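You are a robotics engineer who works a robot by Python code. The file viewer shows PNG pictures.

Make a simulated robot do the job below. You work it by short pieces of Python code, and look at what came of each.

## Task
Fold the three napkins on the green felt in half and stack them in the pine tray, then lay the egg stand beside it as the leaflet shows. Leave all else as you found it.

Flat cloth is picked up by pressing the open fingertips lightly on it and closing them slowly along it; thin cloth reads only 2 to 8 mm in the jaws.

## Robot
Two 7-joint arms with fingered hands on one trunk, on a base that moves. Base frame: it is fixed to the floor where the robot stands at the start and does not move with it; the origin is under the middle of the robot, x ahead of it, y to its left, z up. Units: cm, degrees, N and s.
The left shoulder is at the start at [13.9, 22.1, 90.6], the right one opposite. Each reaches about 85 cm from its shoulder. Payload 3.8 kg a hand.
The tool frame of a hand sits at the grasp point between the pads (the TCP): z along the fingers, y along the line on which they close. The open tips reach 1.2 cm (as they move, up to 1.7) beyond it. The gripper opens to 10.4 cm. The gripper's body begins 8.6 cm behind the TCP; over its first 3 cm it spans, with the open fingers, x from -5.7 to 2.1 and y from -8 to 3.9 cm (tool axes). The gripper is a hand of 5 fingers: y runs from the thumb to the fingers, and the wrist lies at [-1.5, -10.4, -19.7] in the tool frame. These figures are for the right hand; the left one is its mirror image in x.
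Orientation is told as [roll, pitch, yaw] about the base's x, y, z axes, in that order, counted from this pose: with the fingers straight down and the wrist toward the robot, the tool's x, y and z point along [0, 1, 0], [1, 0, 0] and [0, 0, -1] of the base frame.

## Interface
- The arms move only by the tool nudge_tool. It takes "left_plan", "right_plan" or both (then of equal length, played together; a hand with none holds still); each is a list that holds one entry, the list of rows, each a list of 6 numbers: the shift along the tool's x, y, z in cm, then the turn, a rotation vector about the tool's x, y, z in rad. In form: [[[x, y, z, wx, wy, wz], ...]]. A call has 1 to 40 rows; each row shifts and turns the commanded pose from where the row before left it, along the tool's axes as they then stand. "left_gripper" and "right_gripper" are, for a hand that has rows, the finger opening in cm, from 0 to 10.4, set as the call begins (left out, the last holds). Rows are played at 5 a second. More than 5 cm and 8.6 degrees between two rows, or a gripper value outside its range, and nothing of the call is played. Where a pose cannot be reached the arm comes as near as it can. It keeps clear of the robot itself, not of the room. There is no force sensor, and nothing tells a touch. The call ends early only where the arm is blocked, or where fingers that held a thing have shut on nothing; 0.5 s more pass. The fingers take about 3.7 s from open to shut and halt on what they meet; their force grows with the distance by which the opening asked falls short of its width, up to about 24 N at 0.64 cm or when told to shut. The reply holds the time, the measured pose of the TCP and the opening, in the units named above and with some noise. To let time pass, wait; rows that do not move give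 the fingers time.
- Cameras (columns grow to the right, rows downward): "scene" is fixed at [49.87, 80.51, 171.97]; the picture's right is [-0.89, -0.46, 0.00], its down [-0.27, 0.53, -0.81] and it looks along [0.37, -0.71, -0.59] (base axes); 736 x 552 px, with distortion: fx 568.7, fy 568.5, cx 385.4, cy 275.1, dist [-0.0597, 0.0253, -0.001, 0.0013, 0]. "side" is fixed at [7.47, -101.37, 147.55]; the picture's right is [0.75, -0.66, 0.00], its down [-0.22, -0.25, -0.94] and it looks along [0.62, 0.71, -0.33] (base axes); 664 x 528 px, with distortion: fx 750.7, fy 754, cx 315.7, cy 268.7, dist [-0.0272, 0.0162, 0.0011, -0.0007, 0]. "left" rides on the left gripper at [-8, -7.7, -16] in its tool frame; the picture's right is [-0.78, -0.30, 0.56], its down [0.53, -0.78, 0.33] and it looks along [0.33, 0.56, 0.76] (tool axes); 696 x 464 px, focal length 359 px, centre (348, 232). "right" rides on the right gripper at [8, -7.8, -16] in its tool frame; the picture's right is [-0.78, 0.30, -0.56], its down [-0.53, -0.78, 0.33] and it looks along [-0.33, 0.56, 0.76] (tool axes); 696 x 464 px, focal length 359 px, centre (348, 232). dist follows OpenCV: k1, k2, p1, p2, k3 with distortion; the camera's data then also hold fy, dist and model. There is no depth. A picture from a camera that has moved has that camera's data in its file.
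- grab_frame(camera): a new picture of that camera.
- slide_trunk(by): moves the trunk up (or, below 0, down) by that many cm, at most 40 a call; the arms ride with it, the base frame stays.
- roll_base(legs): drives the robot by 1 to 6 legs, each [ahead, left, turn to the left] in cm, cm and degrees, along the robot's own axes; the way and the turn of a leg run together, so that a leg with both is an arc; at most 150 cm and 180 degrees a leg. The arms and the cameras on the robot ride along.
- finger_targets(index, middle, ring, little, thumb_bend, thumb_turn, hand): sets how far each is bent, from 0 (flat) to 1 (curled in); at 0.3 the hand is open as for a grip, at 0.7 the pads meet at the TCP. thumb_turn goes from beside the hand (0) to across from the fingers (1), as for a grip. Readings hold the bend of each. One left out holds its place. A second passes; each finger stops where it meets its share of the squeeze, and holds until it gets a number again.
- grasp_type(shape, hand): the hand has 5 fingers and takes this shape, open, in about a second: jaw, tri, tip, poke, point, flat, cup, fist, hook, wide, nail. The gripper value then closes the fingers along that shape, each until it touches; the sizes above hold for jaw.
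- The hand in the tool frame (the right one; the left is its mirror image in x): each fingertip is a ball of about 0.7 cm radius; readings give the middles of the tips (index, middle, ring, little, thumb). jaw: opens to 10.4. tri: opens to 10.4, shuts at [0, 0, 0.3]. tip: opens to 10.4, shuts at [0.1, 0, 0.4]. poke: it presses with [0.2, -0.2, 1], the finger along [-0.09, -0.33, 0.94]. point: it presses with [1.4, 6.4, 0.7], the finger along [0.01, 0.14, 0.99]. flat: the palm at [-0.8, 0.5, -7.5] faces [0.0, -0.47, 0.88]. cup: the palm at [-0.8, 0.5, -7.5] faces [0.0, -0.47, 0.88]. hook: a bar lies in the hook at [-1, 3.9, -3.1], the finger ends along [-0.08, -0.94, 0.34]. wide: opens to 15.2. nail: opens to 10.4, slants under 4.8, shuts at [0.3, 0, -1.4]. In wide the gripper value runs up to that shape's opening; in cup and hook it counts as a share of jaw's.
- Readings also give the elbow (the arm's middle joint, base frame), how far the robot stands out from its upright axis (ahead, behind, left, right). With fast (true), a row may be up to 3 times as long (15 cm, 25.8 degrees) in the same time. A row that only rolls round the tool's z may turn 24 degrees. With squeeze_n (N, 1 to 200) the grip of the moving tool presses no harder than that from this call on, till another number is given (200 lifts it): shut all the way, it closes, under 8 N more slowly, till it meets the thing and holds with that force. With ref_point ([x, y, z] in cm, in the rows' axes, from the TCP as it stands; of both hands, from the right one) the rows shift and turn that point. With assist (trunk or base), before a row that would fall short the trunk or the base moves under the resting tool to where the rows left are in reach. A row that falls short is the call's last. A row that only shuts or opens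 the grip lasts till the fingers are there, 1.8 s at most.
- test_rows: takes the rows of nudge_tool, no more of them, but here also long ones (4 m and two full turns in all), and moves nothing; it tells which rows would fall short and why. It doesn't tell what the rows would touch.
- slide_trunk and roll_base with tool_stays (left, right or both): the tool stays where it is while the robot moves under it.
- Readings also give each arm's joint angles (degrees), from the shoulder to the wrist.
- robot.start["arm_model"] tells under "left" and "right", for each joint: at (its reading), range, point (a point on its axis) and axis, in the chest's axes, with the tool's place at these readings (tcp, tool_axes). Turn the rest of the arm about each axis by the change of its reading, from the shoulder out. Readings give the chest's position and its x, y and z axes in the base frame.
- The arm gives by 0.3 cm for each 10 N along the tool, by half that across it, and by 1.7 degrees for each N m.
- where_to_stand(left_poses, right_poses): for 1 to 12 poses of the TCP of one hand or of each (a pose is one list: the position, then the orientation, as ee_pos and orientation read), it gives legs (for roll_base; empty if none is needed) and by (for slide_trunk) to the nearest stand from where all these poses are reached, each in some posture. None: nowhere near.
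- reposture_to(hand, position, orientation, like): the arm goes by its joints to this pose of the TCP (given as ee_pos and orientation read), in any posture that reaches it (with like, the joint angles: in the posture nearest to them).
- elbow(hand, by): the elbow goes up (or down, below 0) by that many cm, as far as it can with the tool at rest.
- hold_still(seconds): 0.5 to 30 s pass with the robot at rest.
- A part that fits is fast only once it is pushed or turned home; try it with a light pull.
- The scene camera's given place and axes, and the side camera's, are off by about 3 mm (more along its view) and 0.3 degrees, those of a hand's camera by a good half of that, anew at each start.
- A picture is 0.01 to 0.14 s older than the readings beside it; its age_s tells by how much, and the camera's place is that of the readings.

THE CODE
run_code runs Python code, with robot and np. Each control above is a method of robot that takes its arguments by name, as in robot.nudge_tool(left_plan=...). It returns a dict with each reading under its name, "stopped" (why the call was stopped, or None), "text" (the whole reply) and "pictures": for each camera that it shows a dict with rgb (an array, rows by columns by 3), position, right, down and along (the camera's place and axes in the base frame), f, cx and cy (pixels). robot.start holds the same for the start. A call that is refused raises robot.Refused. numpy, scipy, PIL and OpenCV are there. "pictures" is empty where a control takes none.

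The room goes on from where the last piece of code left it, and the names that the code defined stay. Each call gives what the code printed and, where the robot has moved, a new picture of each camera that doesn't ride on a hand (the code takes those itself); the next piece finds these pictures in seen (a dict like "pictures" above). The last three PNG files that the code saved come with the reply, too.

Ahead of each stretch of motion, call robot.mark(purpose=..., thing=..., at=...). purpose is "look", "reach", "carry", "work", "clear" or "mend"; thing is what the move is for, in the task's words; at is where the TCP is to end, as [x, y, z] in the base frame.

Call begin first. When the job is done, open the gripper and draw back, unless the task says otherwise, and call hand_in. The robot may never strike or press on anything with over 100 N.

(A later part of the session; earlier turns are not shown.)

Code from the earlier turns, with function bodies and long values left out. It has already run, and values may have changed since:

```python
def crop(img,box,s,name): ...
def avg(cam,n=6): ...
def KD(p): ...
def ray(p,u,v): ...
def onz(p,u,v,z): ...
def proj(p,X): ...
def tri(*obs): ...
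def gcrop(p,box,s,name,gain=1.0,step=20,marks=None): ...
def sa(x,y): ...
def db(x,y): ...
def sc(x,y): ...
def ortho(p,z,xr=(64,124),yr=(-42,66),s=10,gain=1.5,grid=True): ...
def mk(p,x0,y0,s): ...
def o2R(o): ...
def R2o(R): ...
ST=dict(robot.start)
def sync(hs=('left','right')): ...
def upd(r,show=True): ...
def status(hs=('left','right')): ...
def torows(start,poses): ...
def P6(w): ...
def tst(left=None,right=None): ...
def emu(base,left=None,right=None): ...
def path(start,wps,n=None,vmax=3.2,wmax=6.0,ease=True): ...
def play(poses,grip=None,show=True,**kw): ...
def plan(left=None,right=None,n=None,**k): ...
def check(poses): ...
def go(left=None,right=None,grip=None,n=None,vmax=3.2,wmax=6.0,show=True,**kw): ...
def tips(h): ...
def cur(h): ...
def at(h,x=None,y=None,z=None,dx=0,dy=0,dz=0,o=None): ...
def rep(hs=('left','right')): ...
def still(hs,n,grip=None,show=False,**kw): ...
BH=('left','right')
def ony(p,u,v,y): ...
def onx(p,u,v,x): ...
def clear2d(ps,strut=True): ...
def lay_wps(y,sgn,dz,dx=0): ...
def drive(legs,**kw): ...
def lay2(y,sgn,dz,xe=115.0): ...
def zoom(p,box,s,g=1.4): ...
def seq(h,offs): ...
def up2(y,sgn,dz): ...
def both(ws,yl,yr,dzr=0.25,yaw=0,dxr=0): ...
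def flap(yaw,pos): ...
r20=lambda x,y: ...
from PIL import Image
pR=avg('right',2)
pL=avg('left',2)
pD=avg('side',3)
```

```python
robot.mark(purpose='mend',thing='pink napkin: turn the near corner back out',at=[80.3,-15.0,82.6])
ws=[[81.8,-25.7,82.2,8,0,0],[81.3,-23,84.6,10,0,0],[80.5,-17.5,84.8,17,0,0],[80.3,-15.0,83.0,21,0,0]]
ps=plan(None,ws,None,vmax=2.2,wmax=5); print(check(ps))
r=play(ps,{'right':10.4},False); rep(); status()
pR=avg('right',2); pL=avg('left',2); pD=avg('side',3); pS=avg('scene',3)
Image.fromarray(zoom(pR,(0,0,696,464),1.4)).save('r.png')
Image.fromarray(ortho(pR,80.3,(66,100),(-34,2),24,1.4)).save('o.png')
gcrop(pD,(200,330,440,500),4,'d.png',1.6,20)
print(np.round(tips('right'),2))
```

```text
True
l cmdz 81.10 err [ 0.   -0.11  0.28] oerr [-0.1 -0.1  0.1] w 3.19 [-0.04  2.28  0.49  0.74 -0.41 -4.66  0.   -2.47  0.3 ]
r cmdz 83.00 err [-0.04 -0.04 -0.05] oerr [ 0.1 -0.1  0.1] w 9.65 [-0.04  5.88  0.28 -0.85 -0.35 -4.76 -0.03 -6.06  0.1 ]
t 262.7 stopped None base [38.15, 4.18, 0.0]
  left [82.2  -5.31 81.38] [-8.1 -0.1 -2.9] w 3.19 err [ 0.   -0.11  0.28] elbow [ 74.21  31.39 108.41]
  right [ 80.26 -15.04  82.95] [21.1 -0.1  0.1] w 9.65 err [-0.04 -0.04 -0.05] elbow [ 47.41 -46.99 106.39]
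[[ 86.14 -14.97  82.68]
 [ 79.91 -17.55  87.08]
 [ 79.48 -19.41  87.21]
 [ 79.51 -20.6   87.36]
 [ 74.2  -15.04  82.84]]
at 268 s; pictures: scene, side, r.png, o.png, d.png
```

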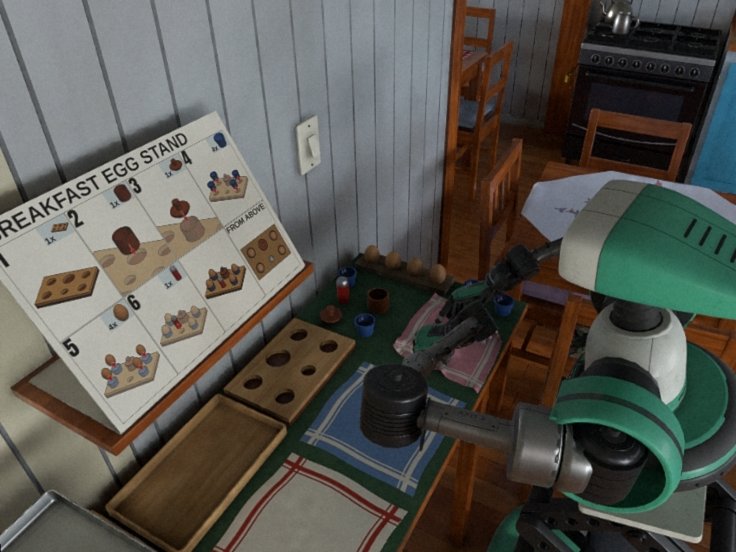

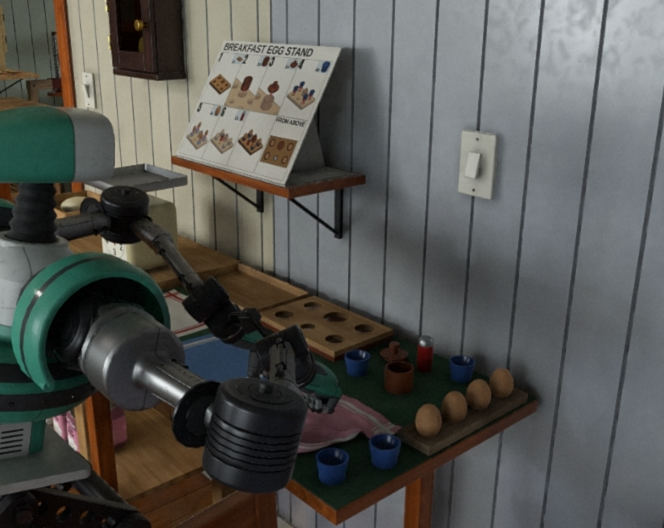

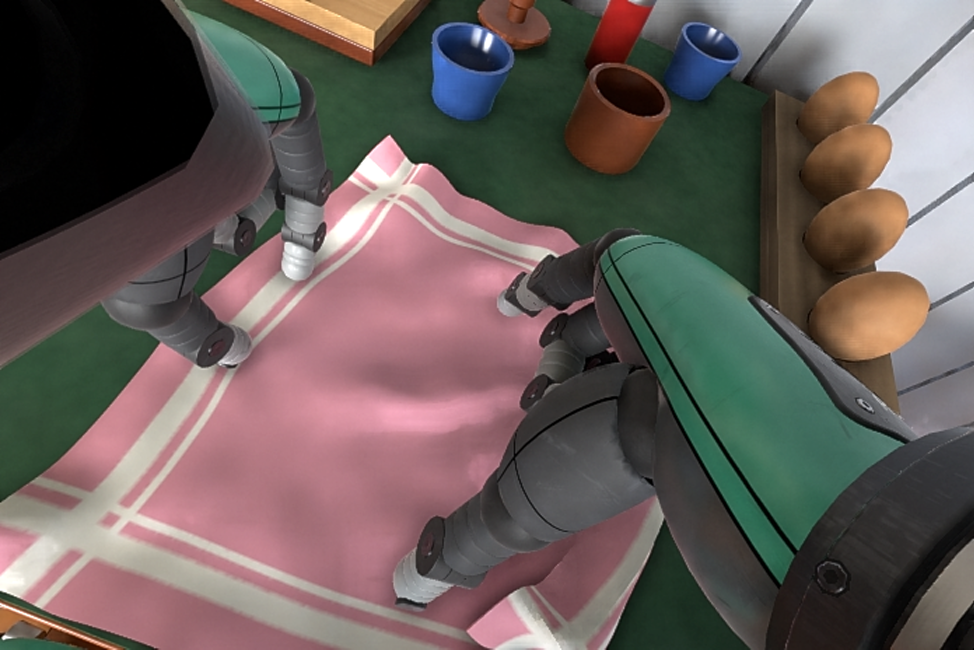

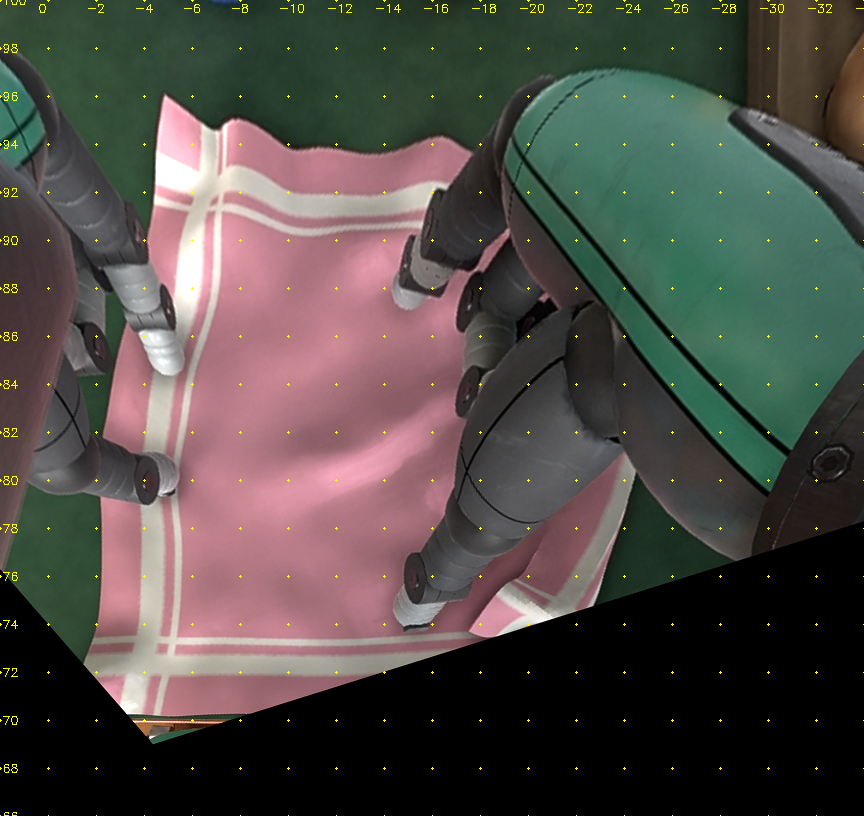

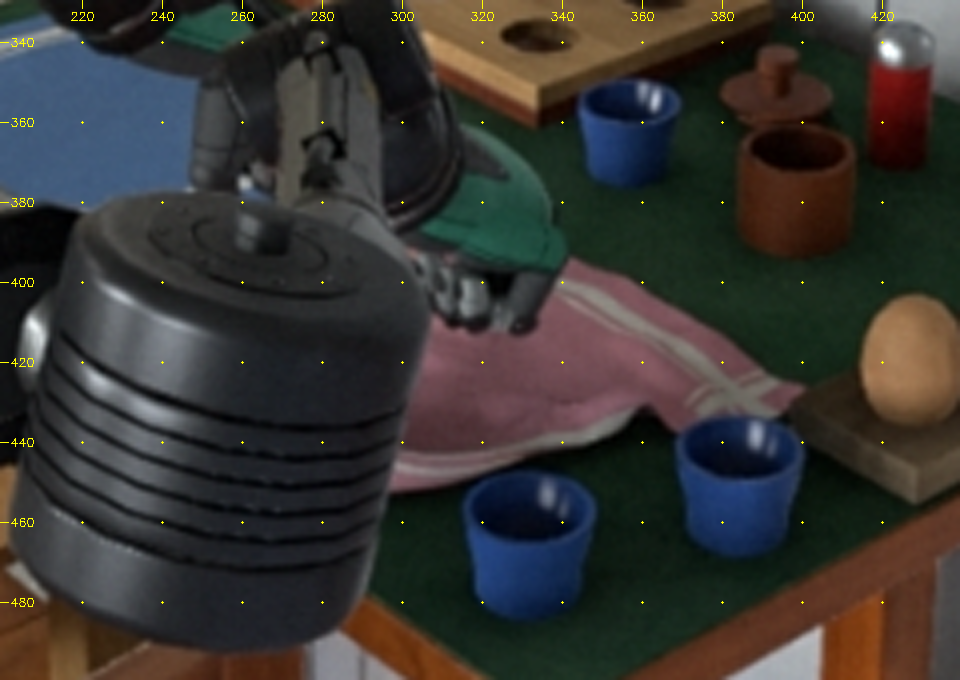

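```python
robot.mark(purpose='mend',thing='pink napkin: turn the near corner back out',at=[79.6,-25.0,81.8])
ws=[[80.4,-15.4,81.8,20,-3,0],[80.4,-19,81.8,11,-3,0],[79.9,-22.5,81.8,2,-3,0]]
ps=plan(None,ws,None,vmax=1.0,wmax=4); print(check(ps), len(ps['right']))
r=play(ps,None,False); rep(); status()
pR=avg('right',2); pL=avg('left',2); pD=avg('side',3); pS=avg('scene',3)
Image.fromarray(zoom(pR,(0,0,696,464),1.4)).save('r.png')
Image.fromarray(ortho(pR,80.3,(66,100),(-34,2),24,1.4)).save('o.png')
gcrop(pD,(200,330,440,500),4,'d.png',1.6,20)
print(np.round(tips('right'),2))
```

```text
True 13
l cmdz 81.10 err [-0.09 -0.14  0.31] oerr [-0.1  0.1  0. ] w 2.05 [ 0.04  1.72  0.4   0.85 -0.42 -4.87 -0.01 -1.9   0.28]
r cmdz 81.80 err [ 0.01 -0.01 -0.01] oerr [ 0.  -0.1  0.1] w 9.65 [-0.04  5.88  0.28 -0.85 -0.35 -4.76 -0.03 -6.06  0.1 ]
t 272.3 stopped None base [38.15, 4.18, 0.0]
  left [82.11 -5.34 81.41] [-8.1  0.1 -3. ] w 2.05 err [-0.09 -0.14  0.31] elbow [ 74.21  31.39 108.41]
  right [ 79.91 -22.51  81.79] [ 2.  -3.1  0.1] w 9.65 err [ 0.01 -0.01 -0.01] elbow [ 43.79 -46.49 101.7 ]
[[ 85.8  -22.53  81.83]
 [ 79.31 -23.53  86.49]
 [ 78.84 -25.24  87.2 ]
 [ 78.84 -26.32  87.73]
 [ 73.86 -22.55  81.36]]
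at 278 s; pictures: scene, side, r.png, o.png, d.png
```

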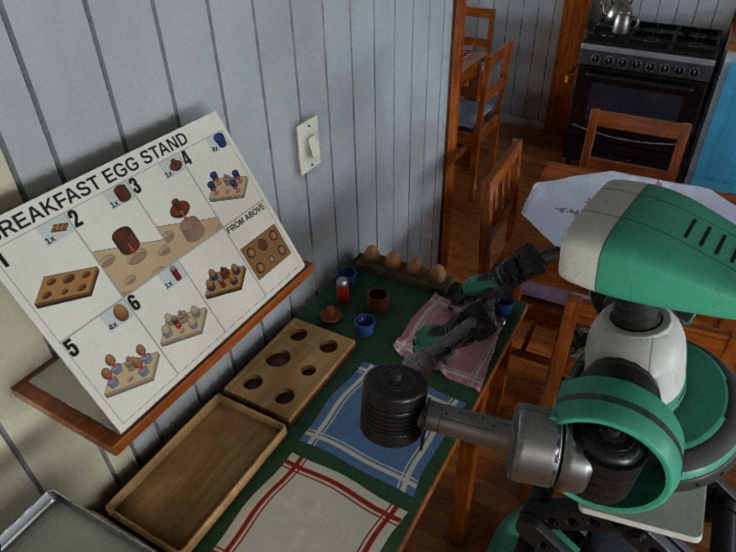

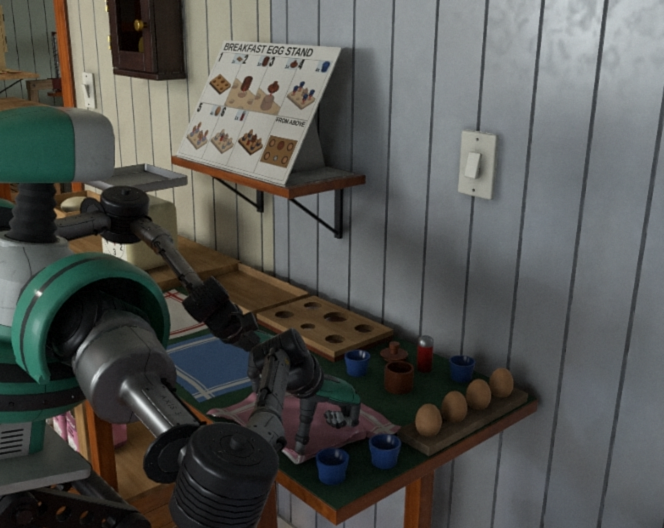

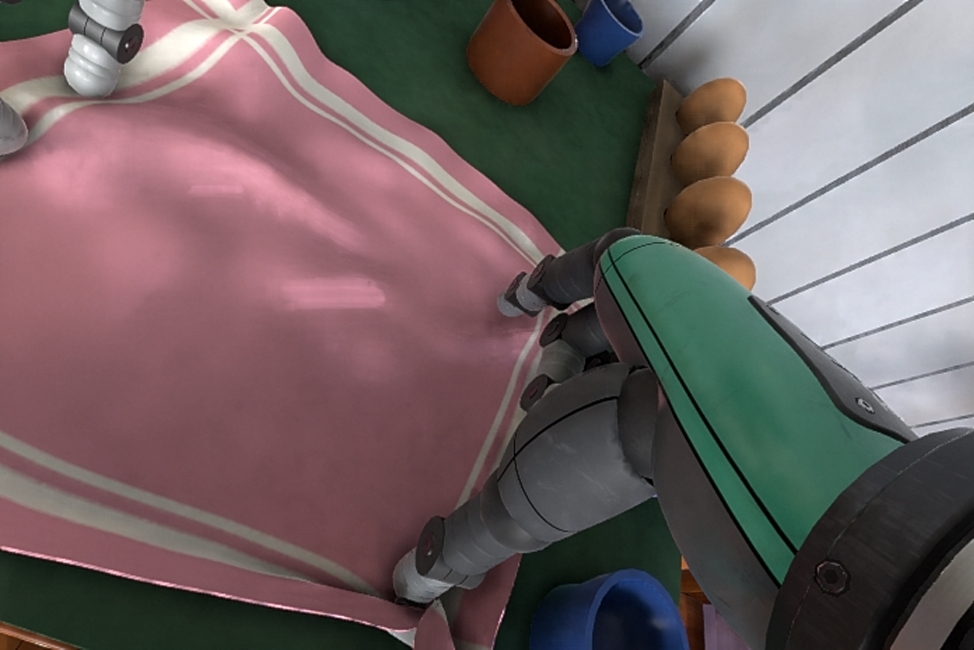

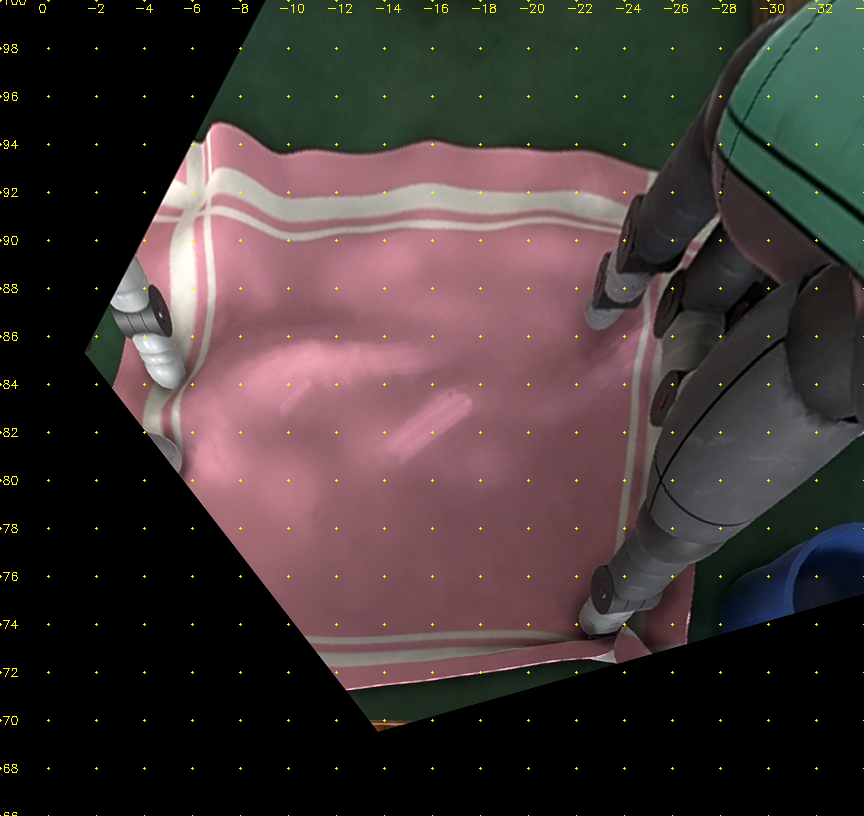

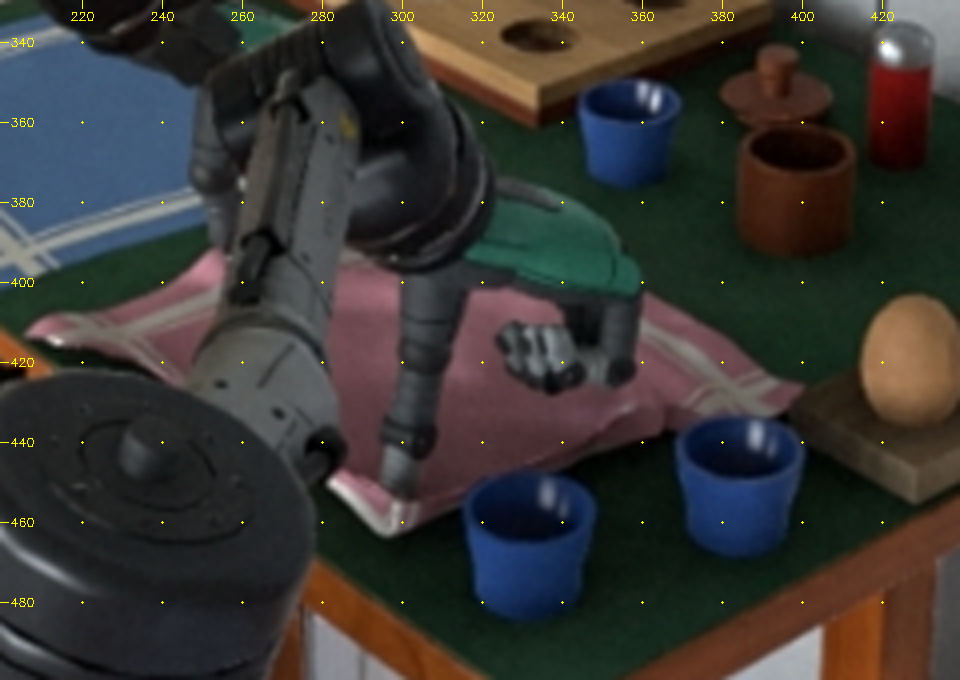

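```python
for w in ([78.4,-23.2,81.8,2,-3,0],[77.4,-23.5,81.8,2,-3,0],[77.4,-23.5,81.7,2,-1,0],[77.0,-23.5,81.7,2,-1,0]):
    ps=plan(None,[w],None,vmax=1.0,wmax=4); print(w,check(ps))
print(ST['right_joint angles'])
gcrop(pS,(390,280,520,400),7,'s.png',1.4,20)
Image.fromarray(zoom(pL,(0,0,696,464),1.4)).save('l.png')
```

```text
right hand would fall short: row 2, 3 (row 2: joint 4 at its end (1 is at the shoulder); short by 0.4 cm and 0.0 degrees; the last pose is in reach with the trunk moved by 5.0 cm; with assist the robot looks for a place from which the rows are in reach)
right fingertips at the last pose, as now bent (base frame): [[84.3, -23.3, 81.9], [77.8, -24.3, 86.4], [77.5, -26.0, 87.1], [77.3, -27.1, 87.8], [72.5, -23.3, 81.4]]
[78.4, -23.2, 81.8, 2, -3, 0] False
right hand would fall short: row 2, 3, 4 (row 2: joint 4 at its end (1 is at the shoulder); short by 0.6 cm and 0.0 degrees; the last pose is in reach with the trunk moved by 5.0 cm; with assist the robot looks for a place from which the rows are in reach)
right fingertips at the last pose, as now bent (base frame): [[83.3, -23.6, 81.9], [76.8, -24.6, 86.4], [76.4, -26.3, 87.1], [76.3, -27.4, 87.8], [71.4, -23.6, 81.4]]
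[77.4, -23.5, 81.8, 2, -3, 0] False
right hand would fall short: row 2, 3, 4 (row 2: joint 4 at its end (1 is at the shoulder); short by 0.4 cm and 0.0 degrees; the last pose is in reach with the trunk moved by 5.0 cm; with assist the robot looks for a place from which the rows are in reach)
right fingertips at the last pose, as now bent (base frame): [[83.3, -23.6, 81.6], [76.9, -24.6, 86.3], [76.6, -26.3, 87.1], [76.5, -27.4, 87.7], [71.4, -23.6, 81.5]]
[77.4, -23.5, 81.7, 2, -1, 0] False
right hand would fall short: row 3, 4, 5 (row 3: joint 4 at its end (1 is at the shoulder); short by 0.9 cm and 0.0 degrees; the last pose is in reach with the trunk moved by 5.0 cm; with assist the robot looks for a place from which the rows are in reach)
right fingertips at the last pose, as now bent (base frame): [[83.0, -23.5, 81.6], [76.6, -24.6, 86.3], [76.3, -26.2, 87.1], [76.1, -27.4, 87.7], [71.1, -23.5, 81.5]]
[77.0, -23.5, 81.7, 2, -1, 0] False
[-23.8, 76.3, 22.6, 143.3, 41.6, -62.4, 54.3]
at 281 s; pictures: scene, side, s.png, l.png
```

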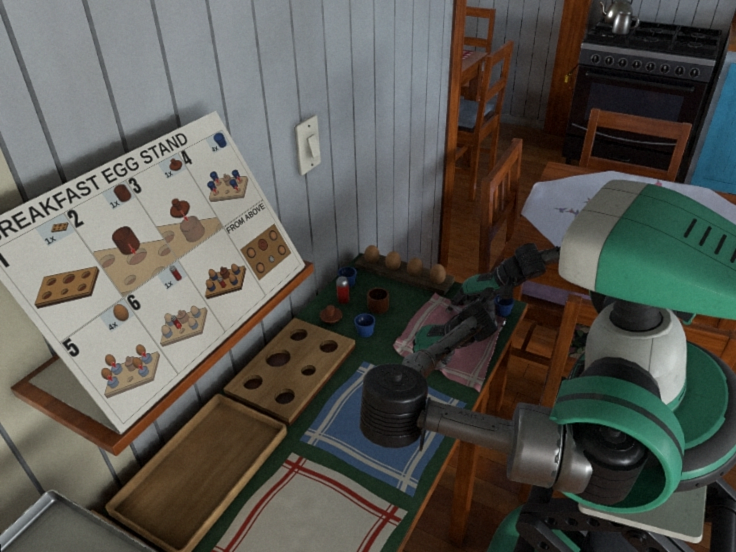

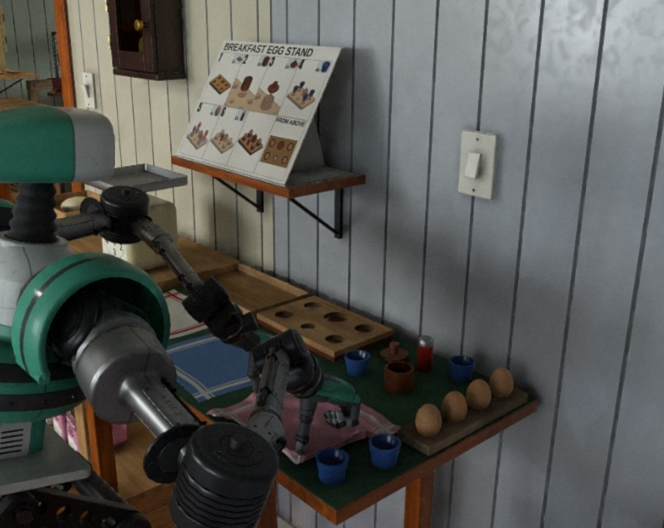

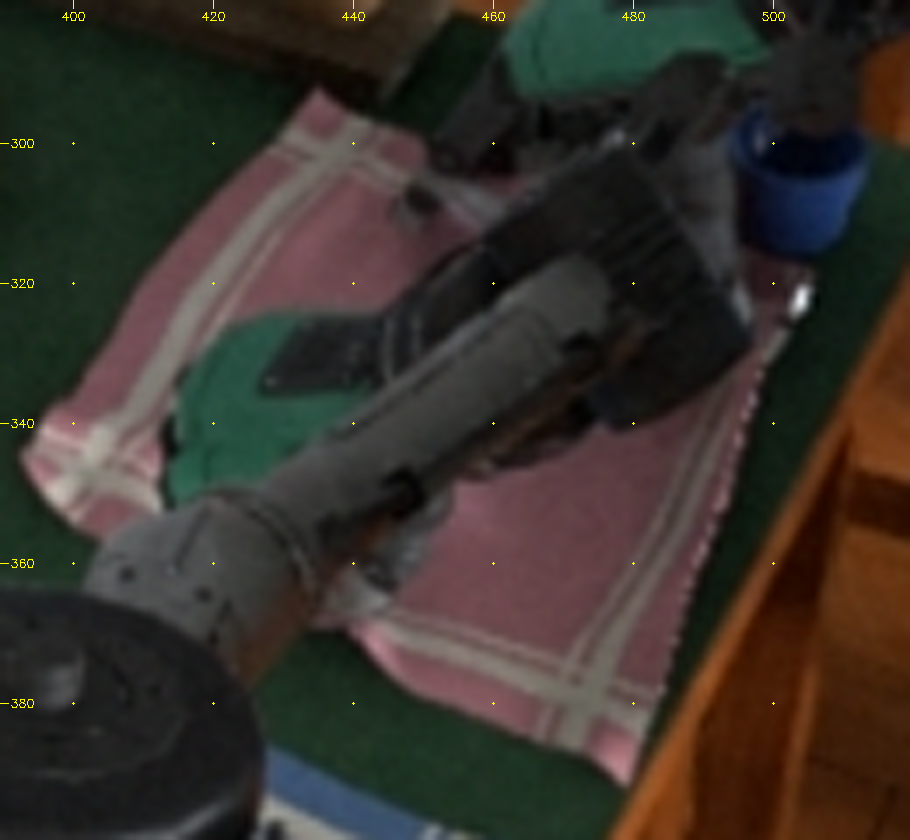

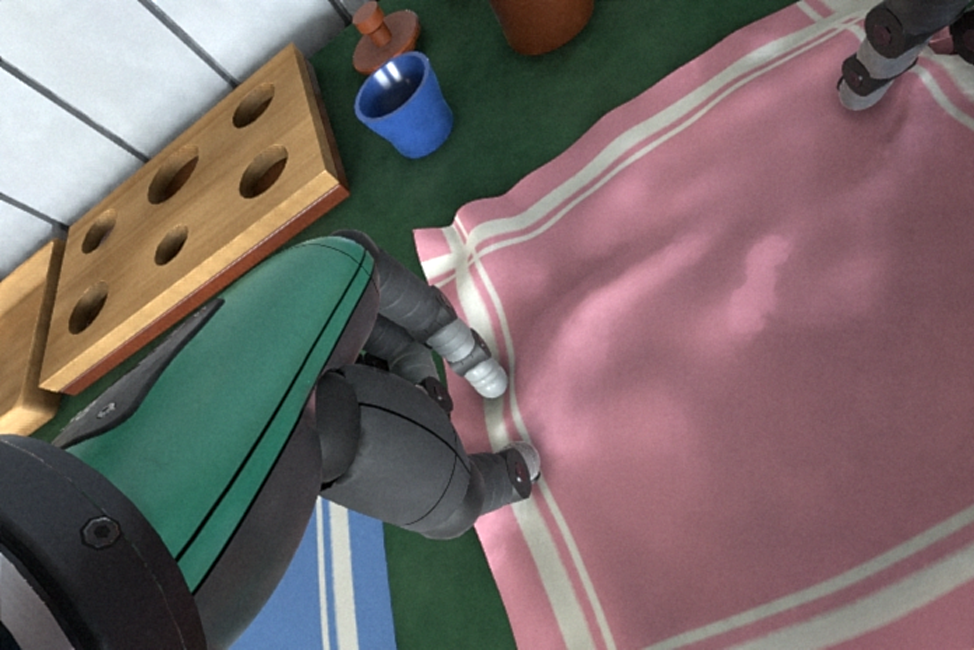

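```python
robot.mark(purpose='reach',thing='pink napkin',at=[82.3,-24.6,81.6])
ws=[[79.9,-22.8,82.6,2,-3,0],[80.8,-23.6,84.2,4,-1,0],[82.3,-24.6,83.4,6,0,0]]
ps=plan(None,ws,None,vmax=0.8,wmax=4); print(check(ps), len(ps['right']))
r=play({'right':ps['right'][:2]},None,False)
r=play({'right':ps['right'][2:]},{'right':3.4},False); rep(); status()
pR=avg('right',2); pL=avg('left',2); pD=avg('side',2)
Image.fromarray(ortho(pL,80.3,(66,100),(-34,2),24,1.4)).save('o2.png')
Image.fromarray(ortho(pR,80.3,(66,100),(-34,2),24,1.4)).save('o.png')
gcrop(pD,(200,330,440,500),4,'d.png',1.6,20)
print(np.round(tips('right'),2))
```

```text
True 10
l cmdz 81.10 err [-0.09 -0.14  0.31] oerr [-0.1  0.1  0. ] w 2.05 [ 0.04  1.72  0.4   0.85 -0.42 -4.87 -0.01 -1.9   0.28]
r cmdz 83.40 err [ 0.06 -0.03  0.03] oerr [ 0.1 -0.3  0.1] w 3.31 [-0.06  2.46  0.39 -0.78 -0.41 -4.83 -0.07 -2.47  0.27]
t 285.4 stopped None base [38.15, 4.18, 0.0]
  left [82.11 -5.34 81.41] [-8.1  0.1 -3. ] w 2.05 err [-0.09 -0.14  0.31] elbow [ 74.21  31.39 108.41]
  right [ 82.36 -24.63  83.43] [ 6.1 -0.3  0.1] w 3.31 err [ 0.06 -0.03  0.03] elbow [ 44.47 -46.6  102.39]
[[ 84.82 -24.64  83.05]
 [ 81.93 -25.92  88.15]
 [ 81.63 -27.8   88.66]
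 [ 81.58 -28.95  89.21]
 [ 79.89 -24.68  83.14]]
at 285 s; pictures: scene, side, o2.png, o.png, d.png
```

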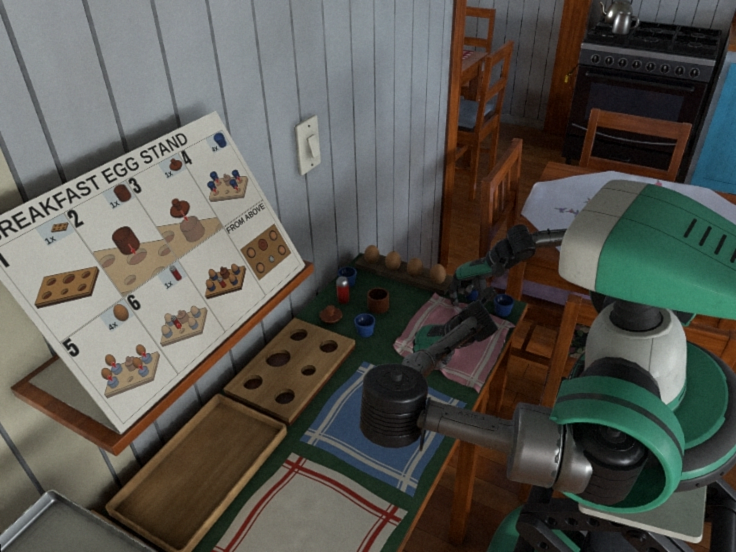

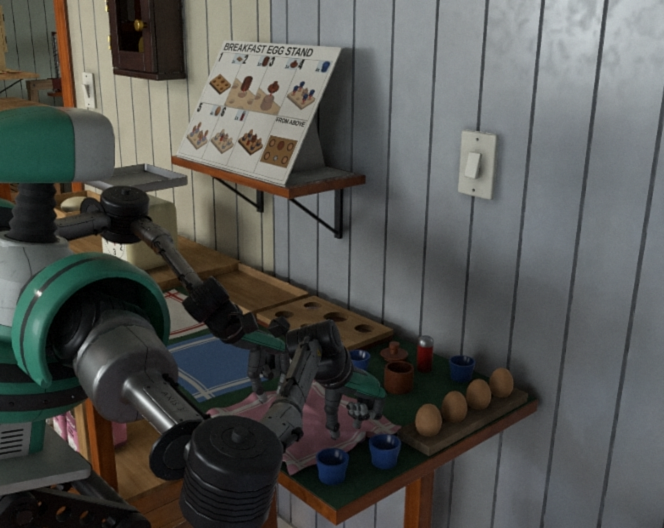

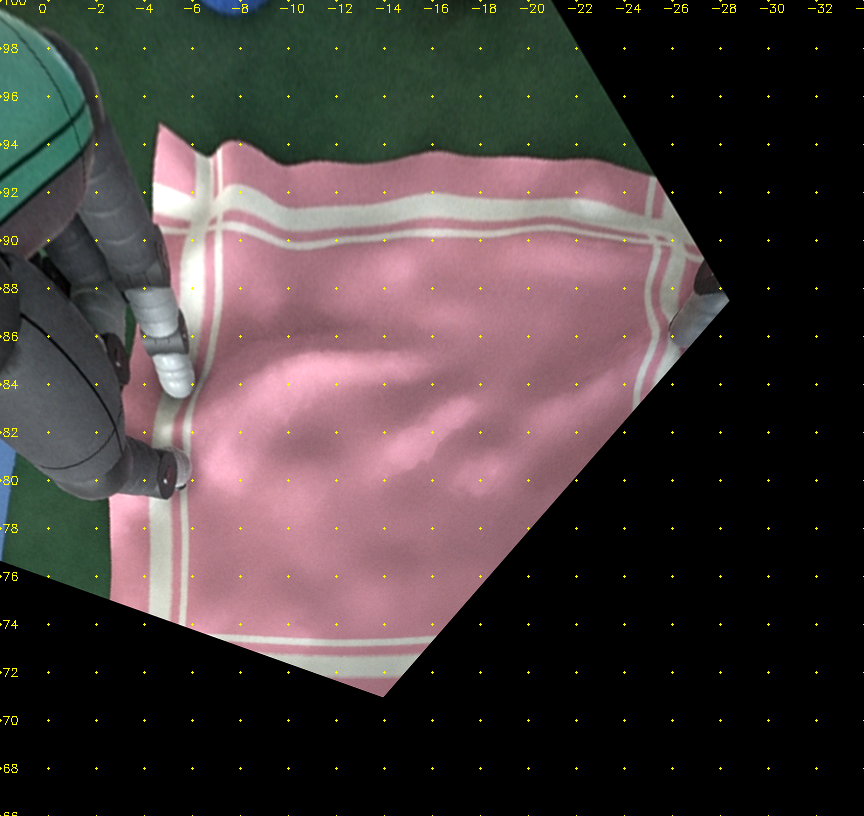

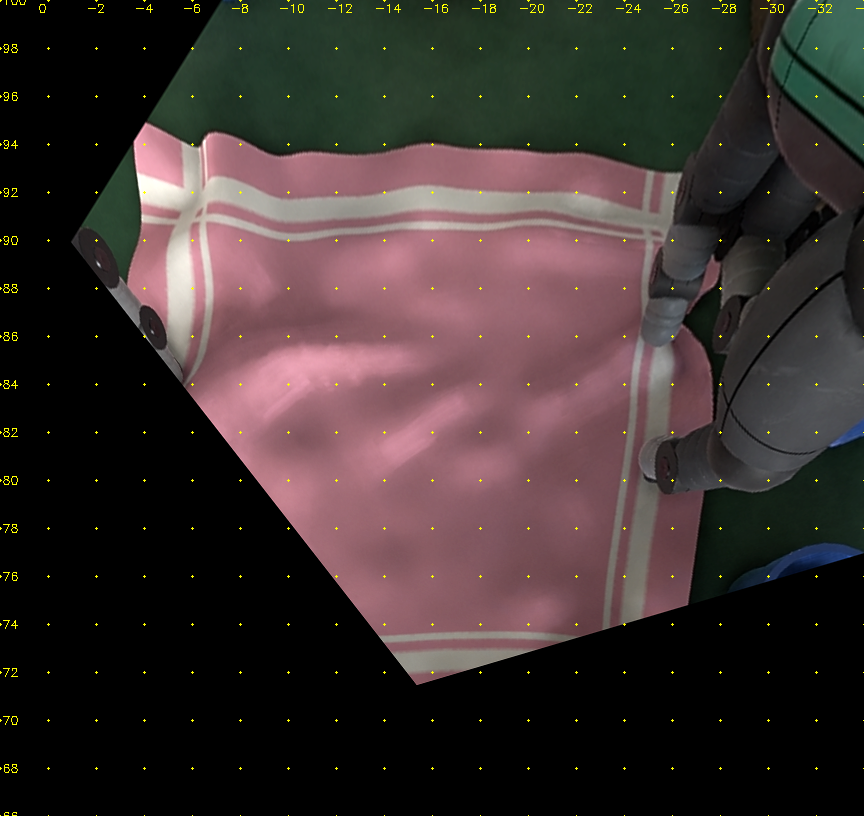

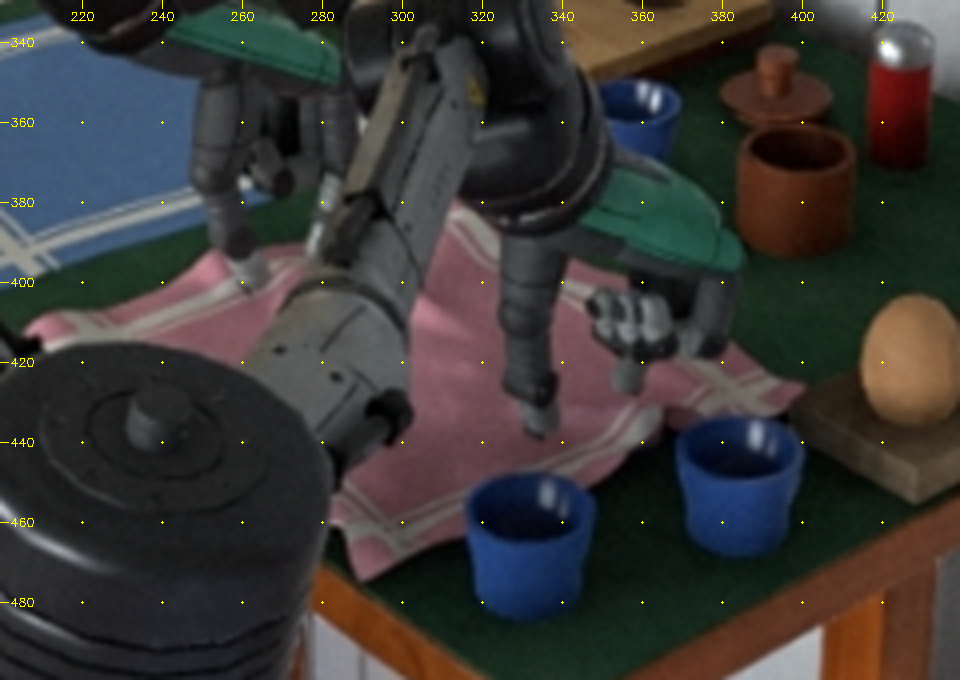

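```python
r=go(right=[at('right',x=82.3,z=81.9),at('right',x=82.3,z=81.35)],n=4,show=False); rep()
```

```text
l cmdz 81.10 err [-0.12 -0.13  0.3 ] oerr [-0.1 -0.   0. ] w 2.05 [ 0.04  1.72  0.4   0.85 -0.42 -4.87 -0.01 -1.9   0.28]
r cmdz 81.35 err [ 0.06 -0.02  0.3 ] oerr [ 0.1 -0.4  0.1] w 3.27 [-0.06  2.46  0.39 -0.83 -0.46 -4.67 -0.02 -2.6   0.28]
at 287 s; pictures: scene, side
```

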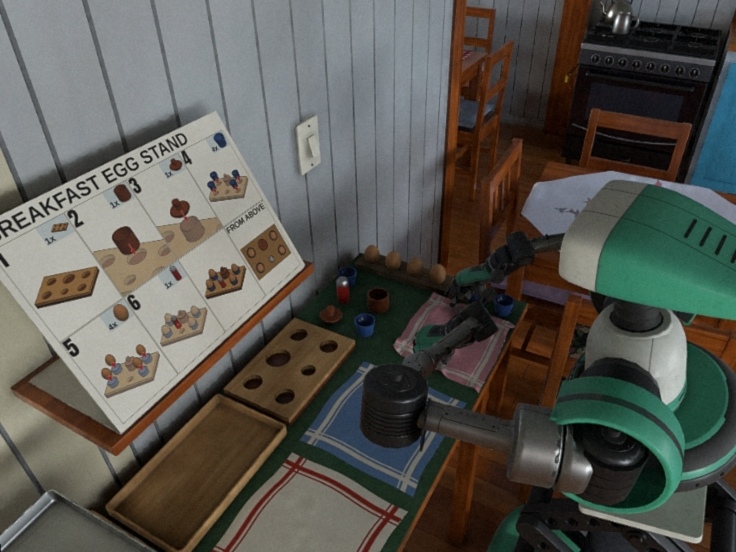

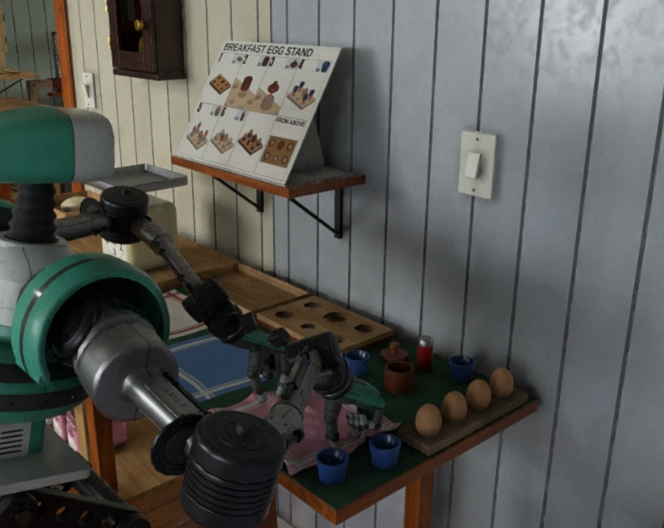

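```python
robot.mark(purpose='work',thing='pink napkin: pinch the midline',at=[82.3,-24.6,81.5])
ps={h:seq(h,[(0,0,0),(0,0,0.0),(0,0,0.02),(0,0,0.04),(0,0,0.06),(0,0,0.08),(0,0,0.1),(0,0,0.1)]) for h in BH}
r=play(ps,0.0,False,squeeze_n=12); rep()
pR=avg('right',2); pL=avg('left',2)
Image.fromarray(np.hstack([zoom(pL,(200,120,520,400),2),zoom(pR,(176,120,496,400),2)])).save('lr.png')
```

```text
l cmdz 81.20 err [-0.08 -0.12  0.1 ] oerr [-0.1 -0.   0. ] w 0.76 [-0.16  0.75  0.18  0.82 -0.21 -5.9  -0.05 -0.82  0.2 ]
r cmdz 81.45 err [0.03 0.02 0.16] oerr [ 0.2 -0.3  0.1] w 0.0 [ 0.21 -0.05  0.28 -0.82 -0.18 -5.91 -0.09 -1.2   0.28]
at 290 s; pictures: scene, side, lr.png
```

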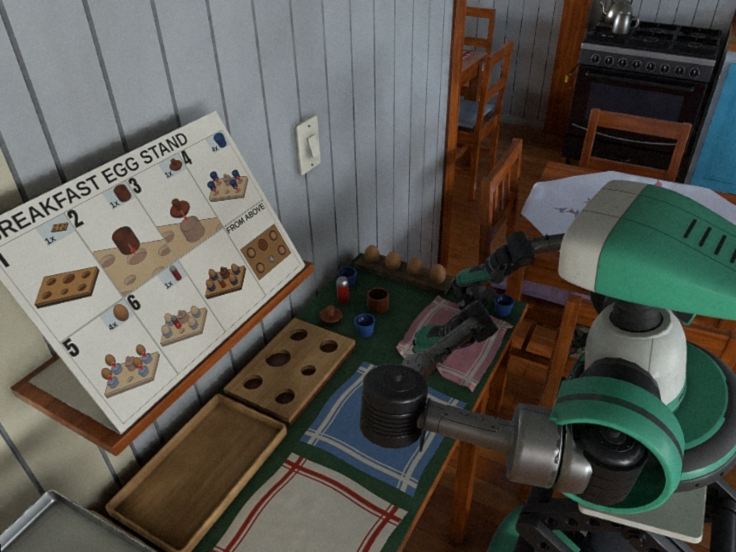

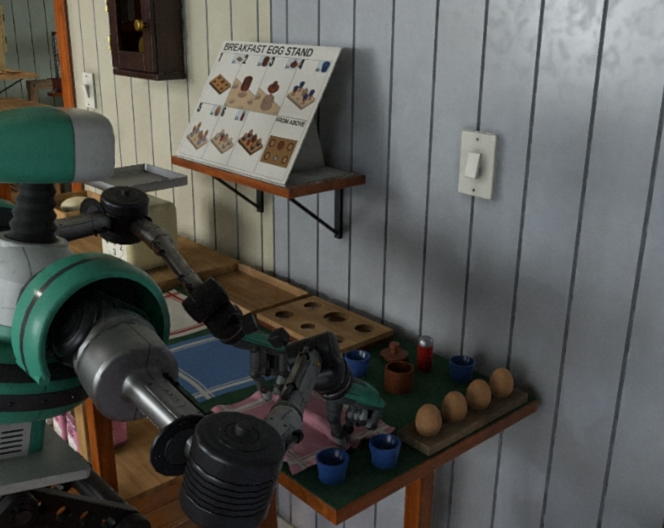

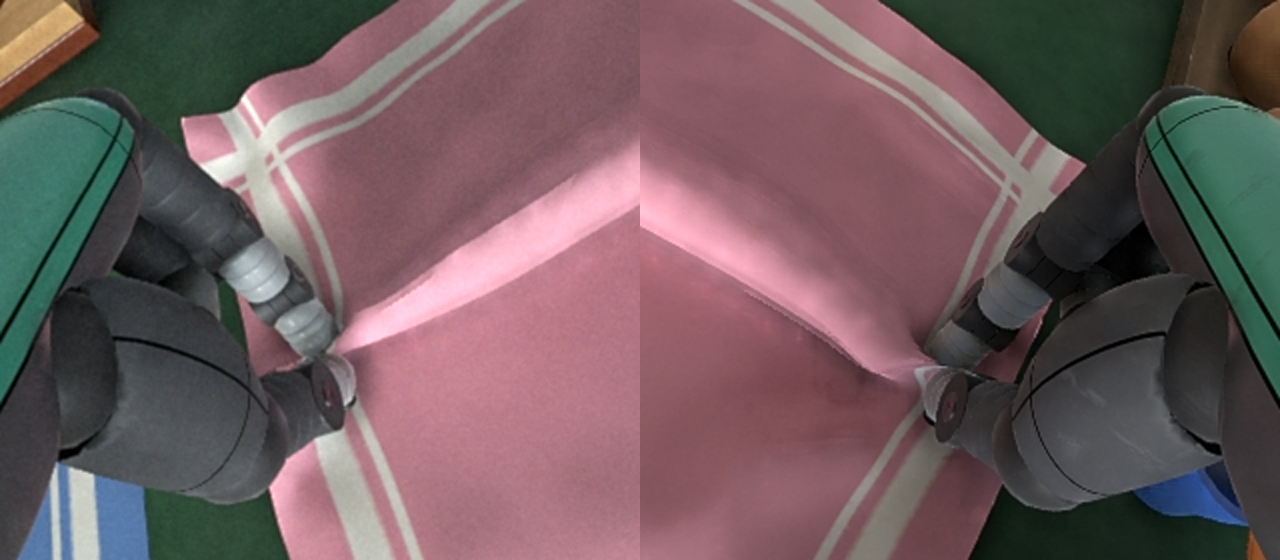

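```python
robot.mark(purpose='carry',thing='pink napkin',at=[82.3,-24.4,96.0])
r=go(left=[at('left',z=85,dy=-0.15)],right=[at('right',z=85.25,dy=0.15)],n=4,show=False); rep(); print(r['stopped'])
pR=avg('right',1); pL=avg('left',1); pD=avg('side',1)
Image.fromarray(np.hstack([zoom(pL,(200,120,520,400),2),zoom(pR,(176,120,496,400),2)])).save('lr.png')
gcrop(pD,(200,330,440,500),4,'d.png',1.6,20)
```

```text
l cmdz 85.00 err [-0.05 -0.06 -0.02] oerr [ 0.1 -0.   0.1] w 0.72 [-0.16  0.75  0.18  0.82 -0.21 -5.9  -0.05 -0.82  0.2 ]
r cmdz 85.25 err [ 0.02 -0.07  0.  ] oerr [ 0.1 -0.3  0.1] w 0.0 [ 0.29  0.18  0.36 -0.82 -0.18 -5.91 -0.06 -1.13  0.31]
None
at 291 s; pictures: scene, side, lr.png, d.png
```

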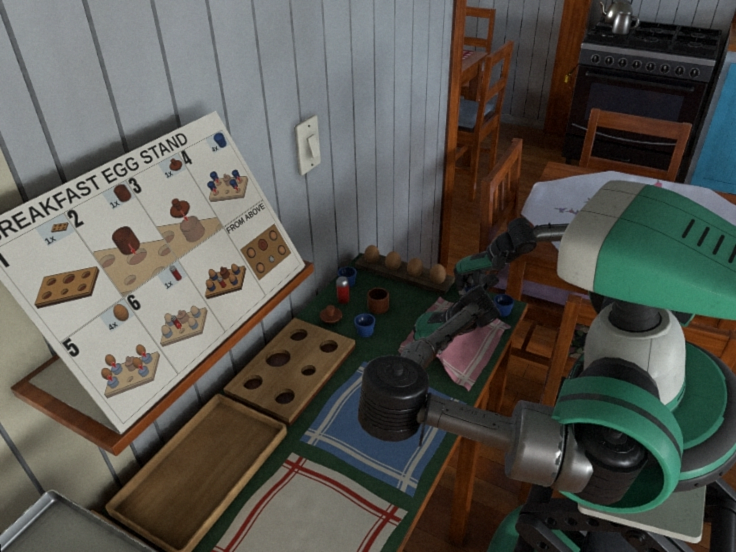

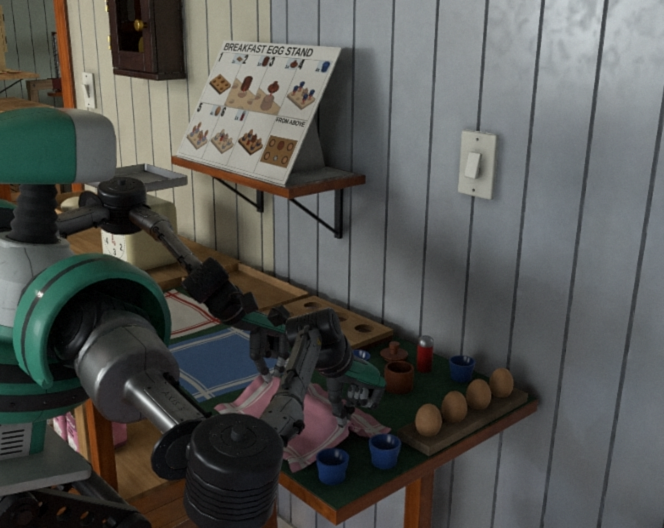

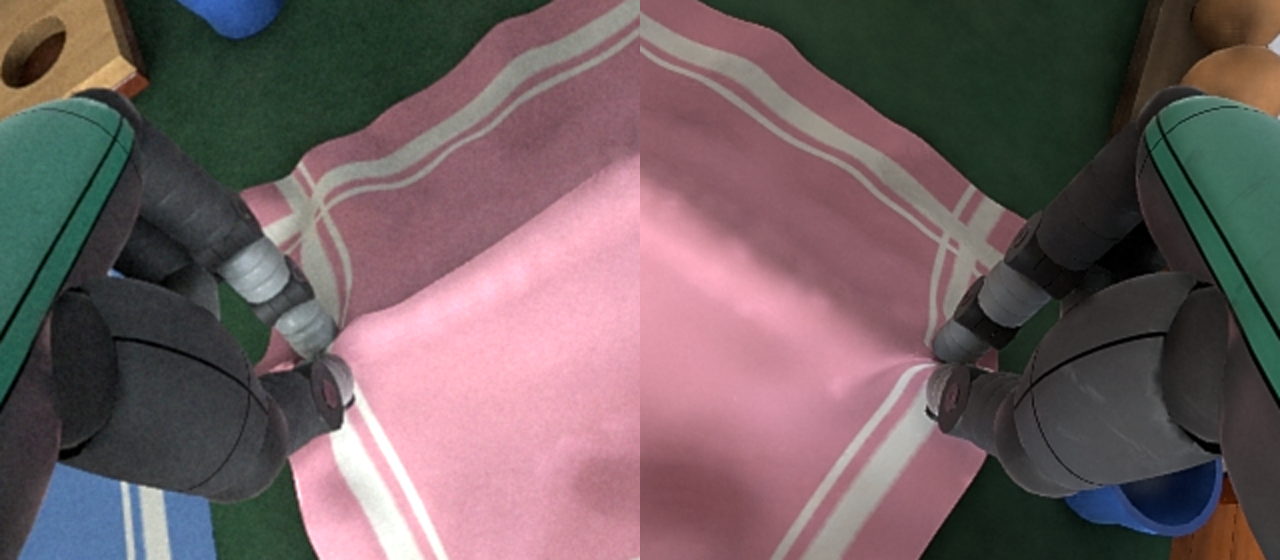

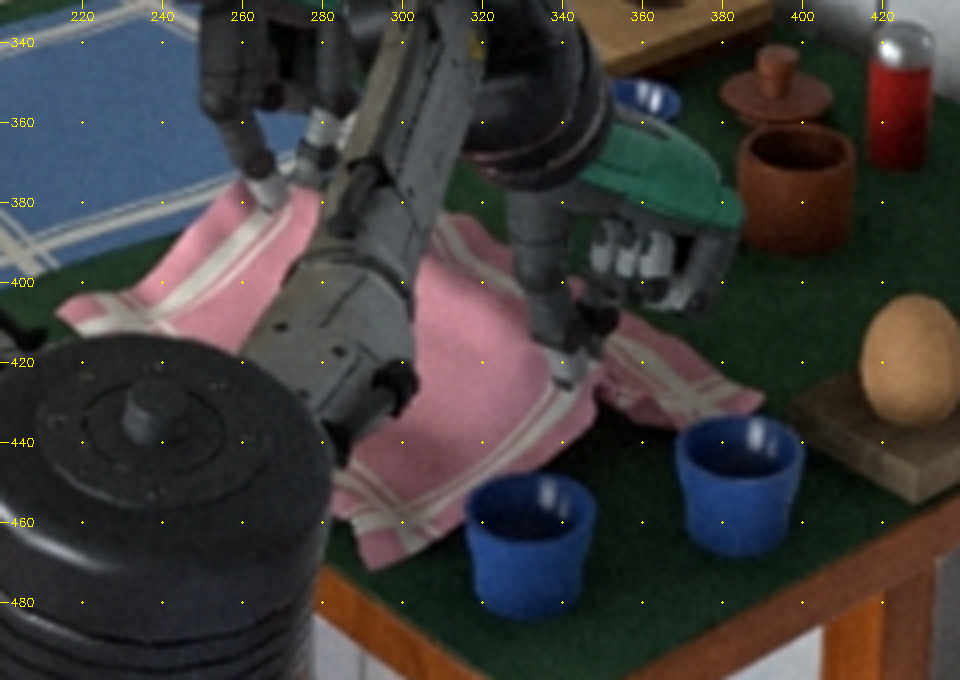

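```python
r=go(left=[at('left',z=91,x=82.6),at('left',z=96.5,x=86,o=[-6,-10,0])],right=[at('right',z=91.25,x=82.6),at('right',z=96.75,x=86,o=[6,-10,0])],vmax=1.8,show=False); rep(); print(r['stopped']); status()
pR=avg('right',1); pL=avg('left',1); pD=avg('side',2); pS=avg('scene',2)
Image.fromarray(np.hstack([pL['rgb'],pR['rgb']])).save('lr.png')
gcrop(pD,(220,280,440,480),4,'d.png',1.6,20)
gcrop(pS,(370,240,520,400),6,'s.png',1.4,20)
```

```text
l cmdz 96.50 err [ 0.06 -0.07 -0.04] oerr [ 0.  -0.1  0.1] w 0.72 [-0.16  0.75  0.18  0.82 -0.21 -5.9  -0.05 -0.82  0.2 ]
r cmdz 96.75 err [ 0.06 -0.04 -0.01] oerr [-0.  -0.   0.2] w 0.0 [ 0.17  0.06  0.21 -0.82 -0.18 -5.91 -0.25 -1.16  0.3 ]
None
t 293.9 stopped None base [38.16, 4.18, 0.0]
  left [86.06 -5.42 96.46] [ -6.  -10.1   0.1] w 0.72 err [ 0.06 -0.07 -0.04] elbow [ 73.1   31.01 116.1 ]
  right [ 86.06 -24.49  96.74] [  6.  -10.    0.2] w 0.0 err [ 0.06 -0.04 -0.01] elbow [ 46.79 -47.09 105.9 ]
at 295 s; pictures: scene, side, lr.png, d.png, s.png
```

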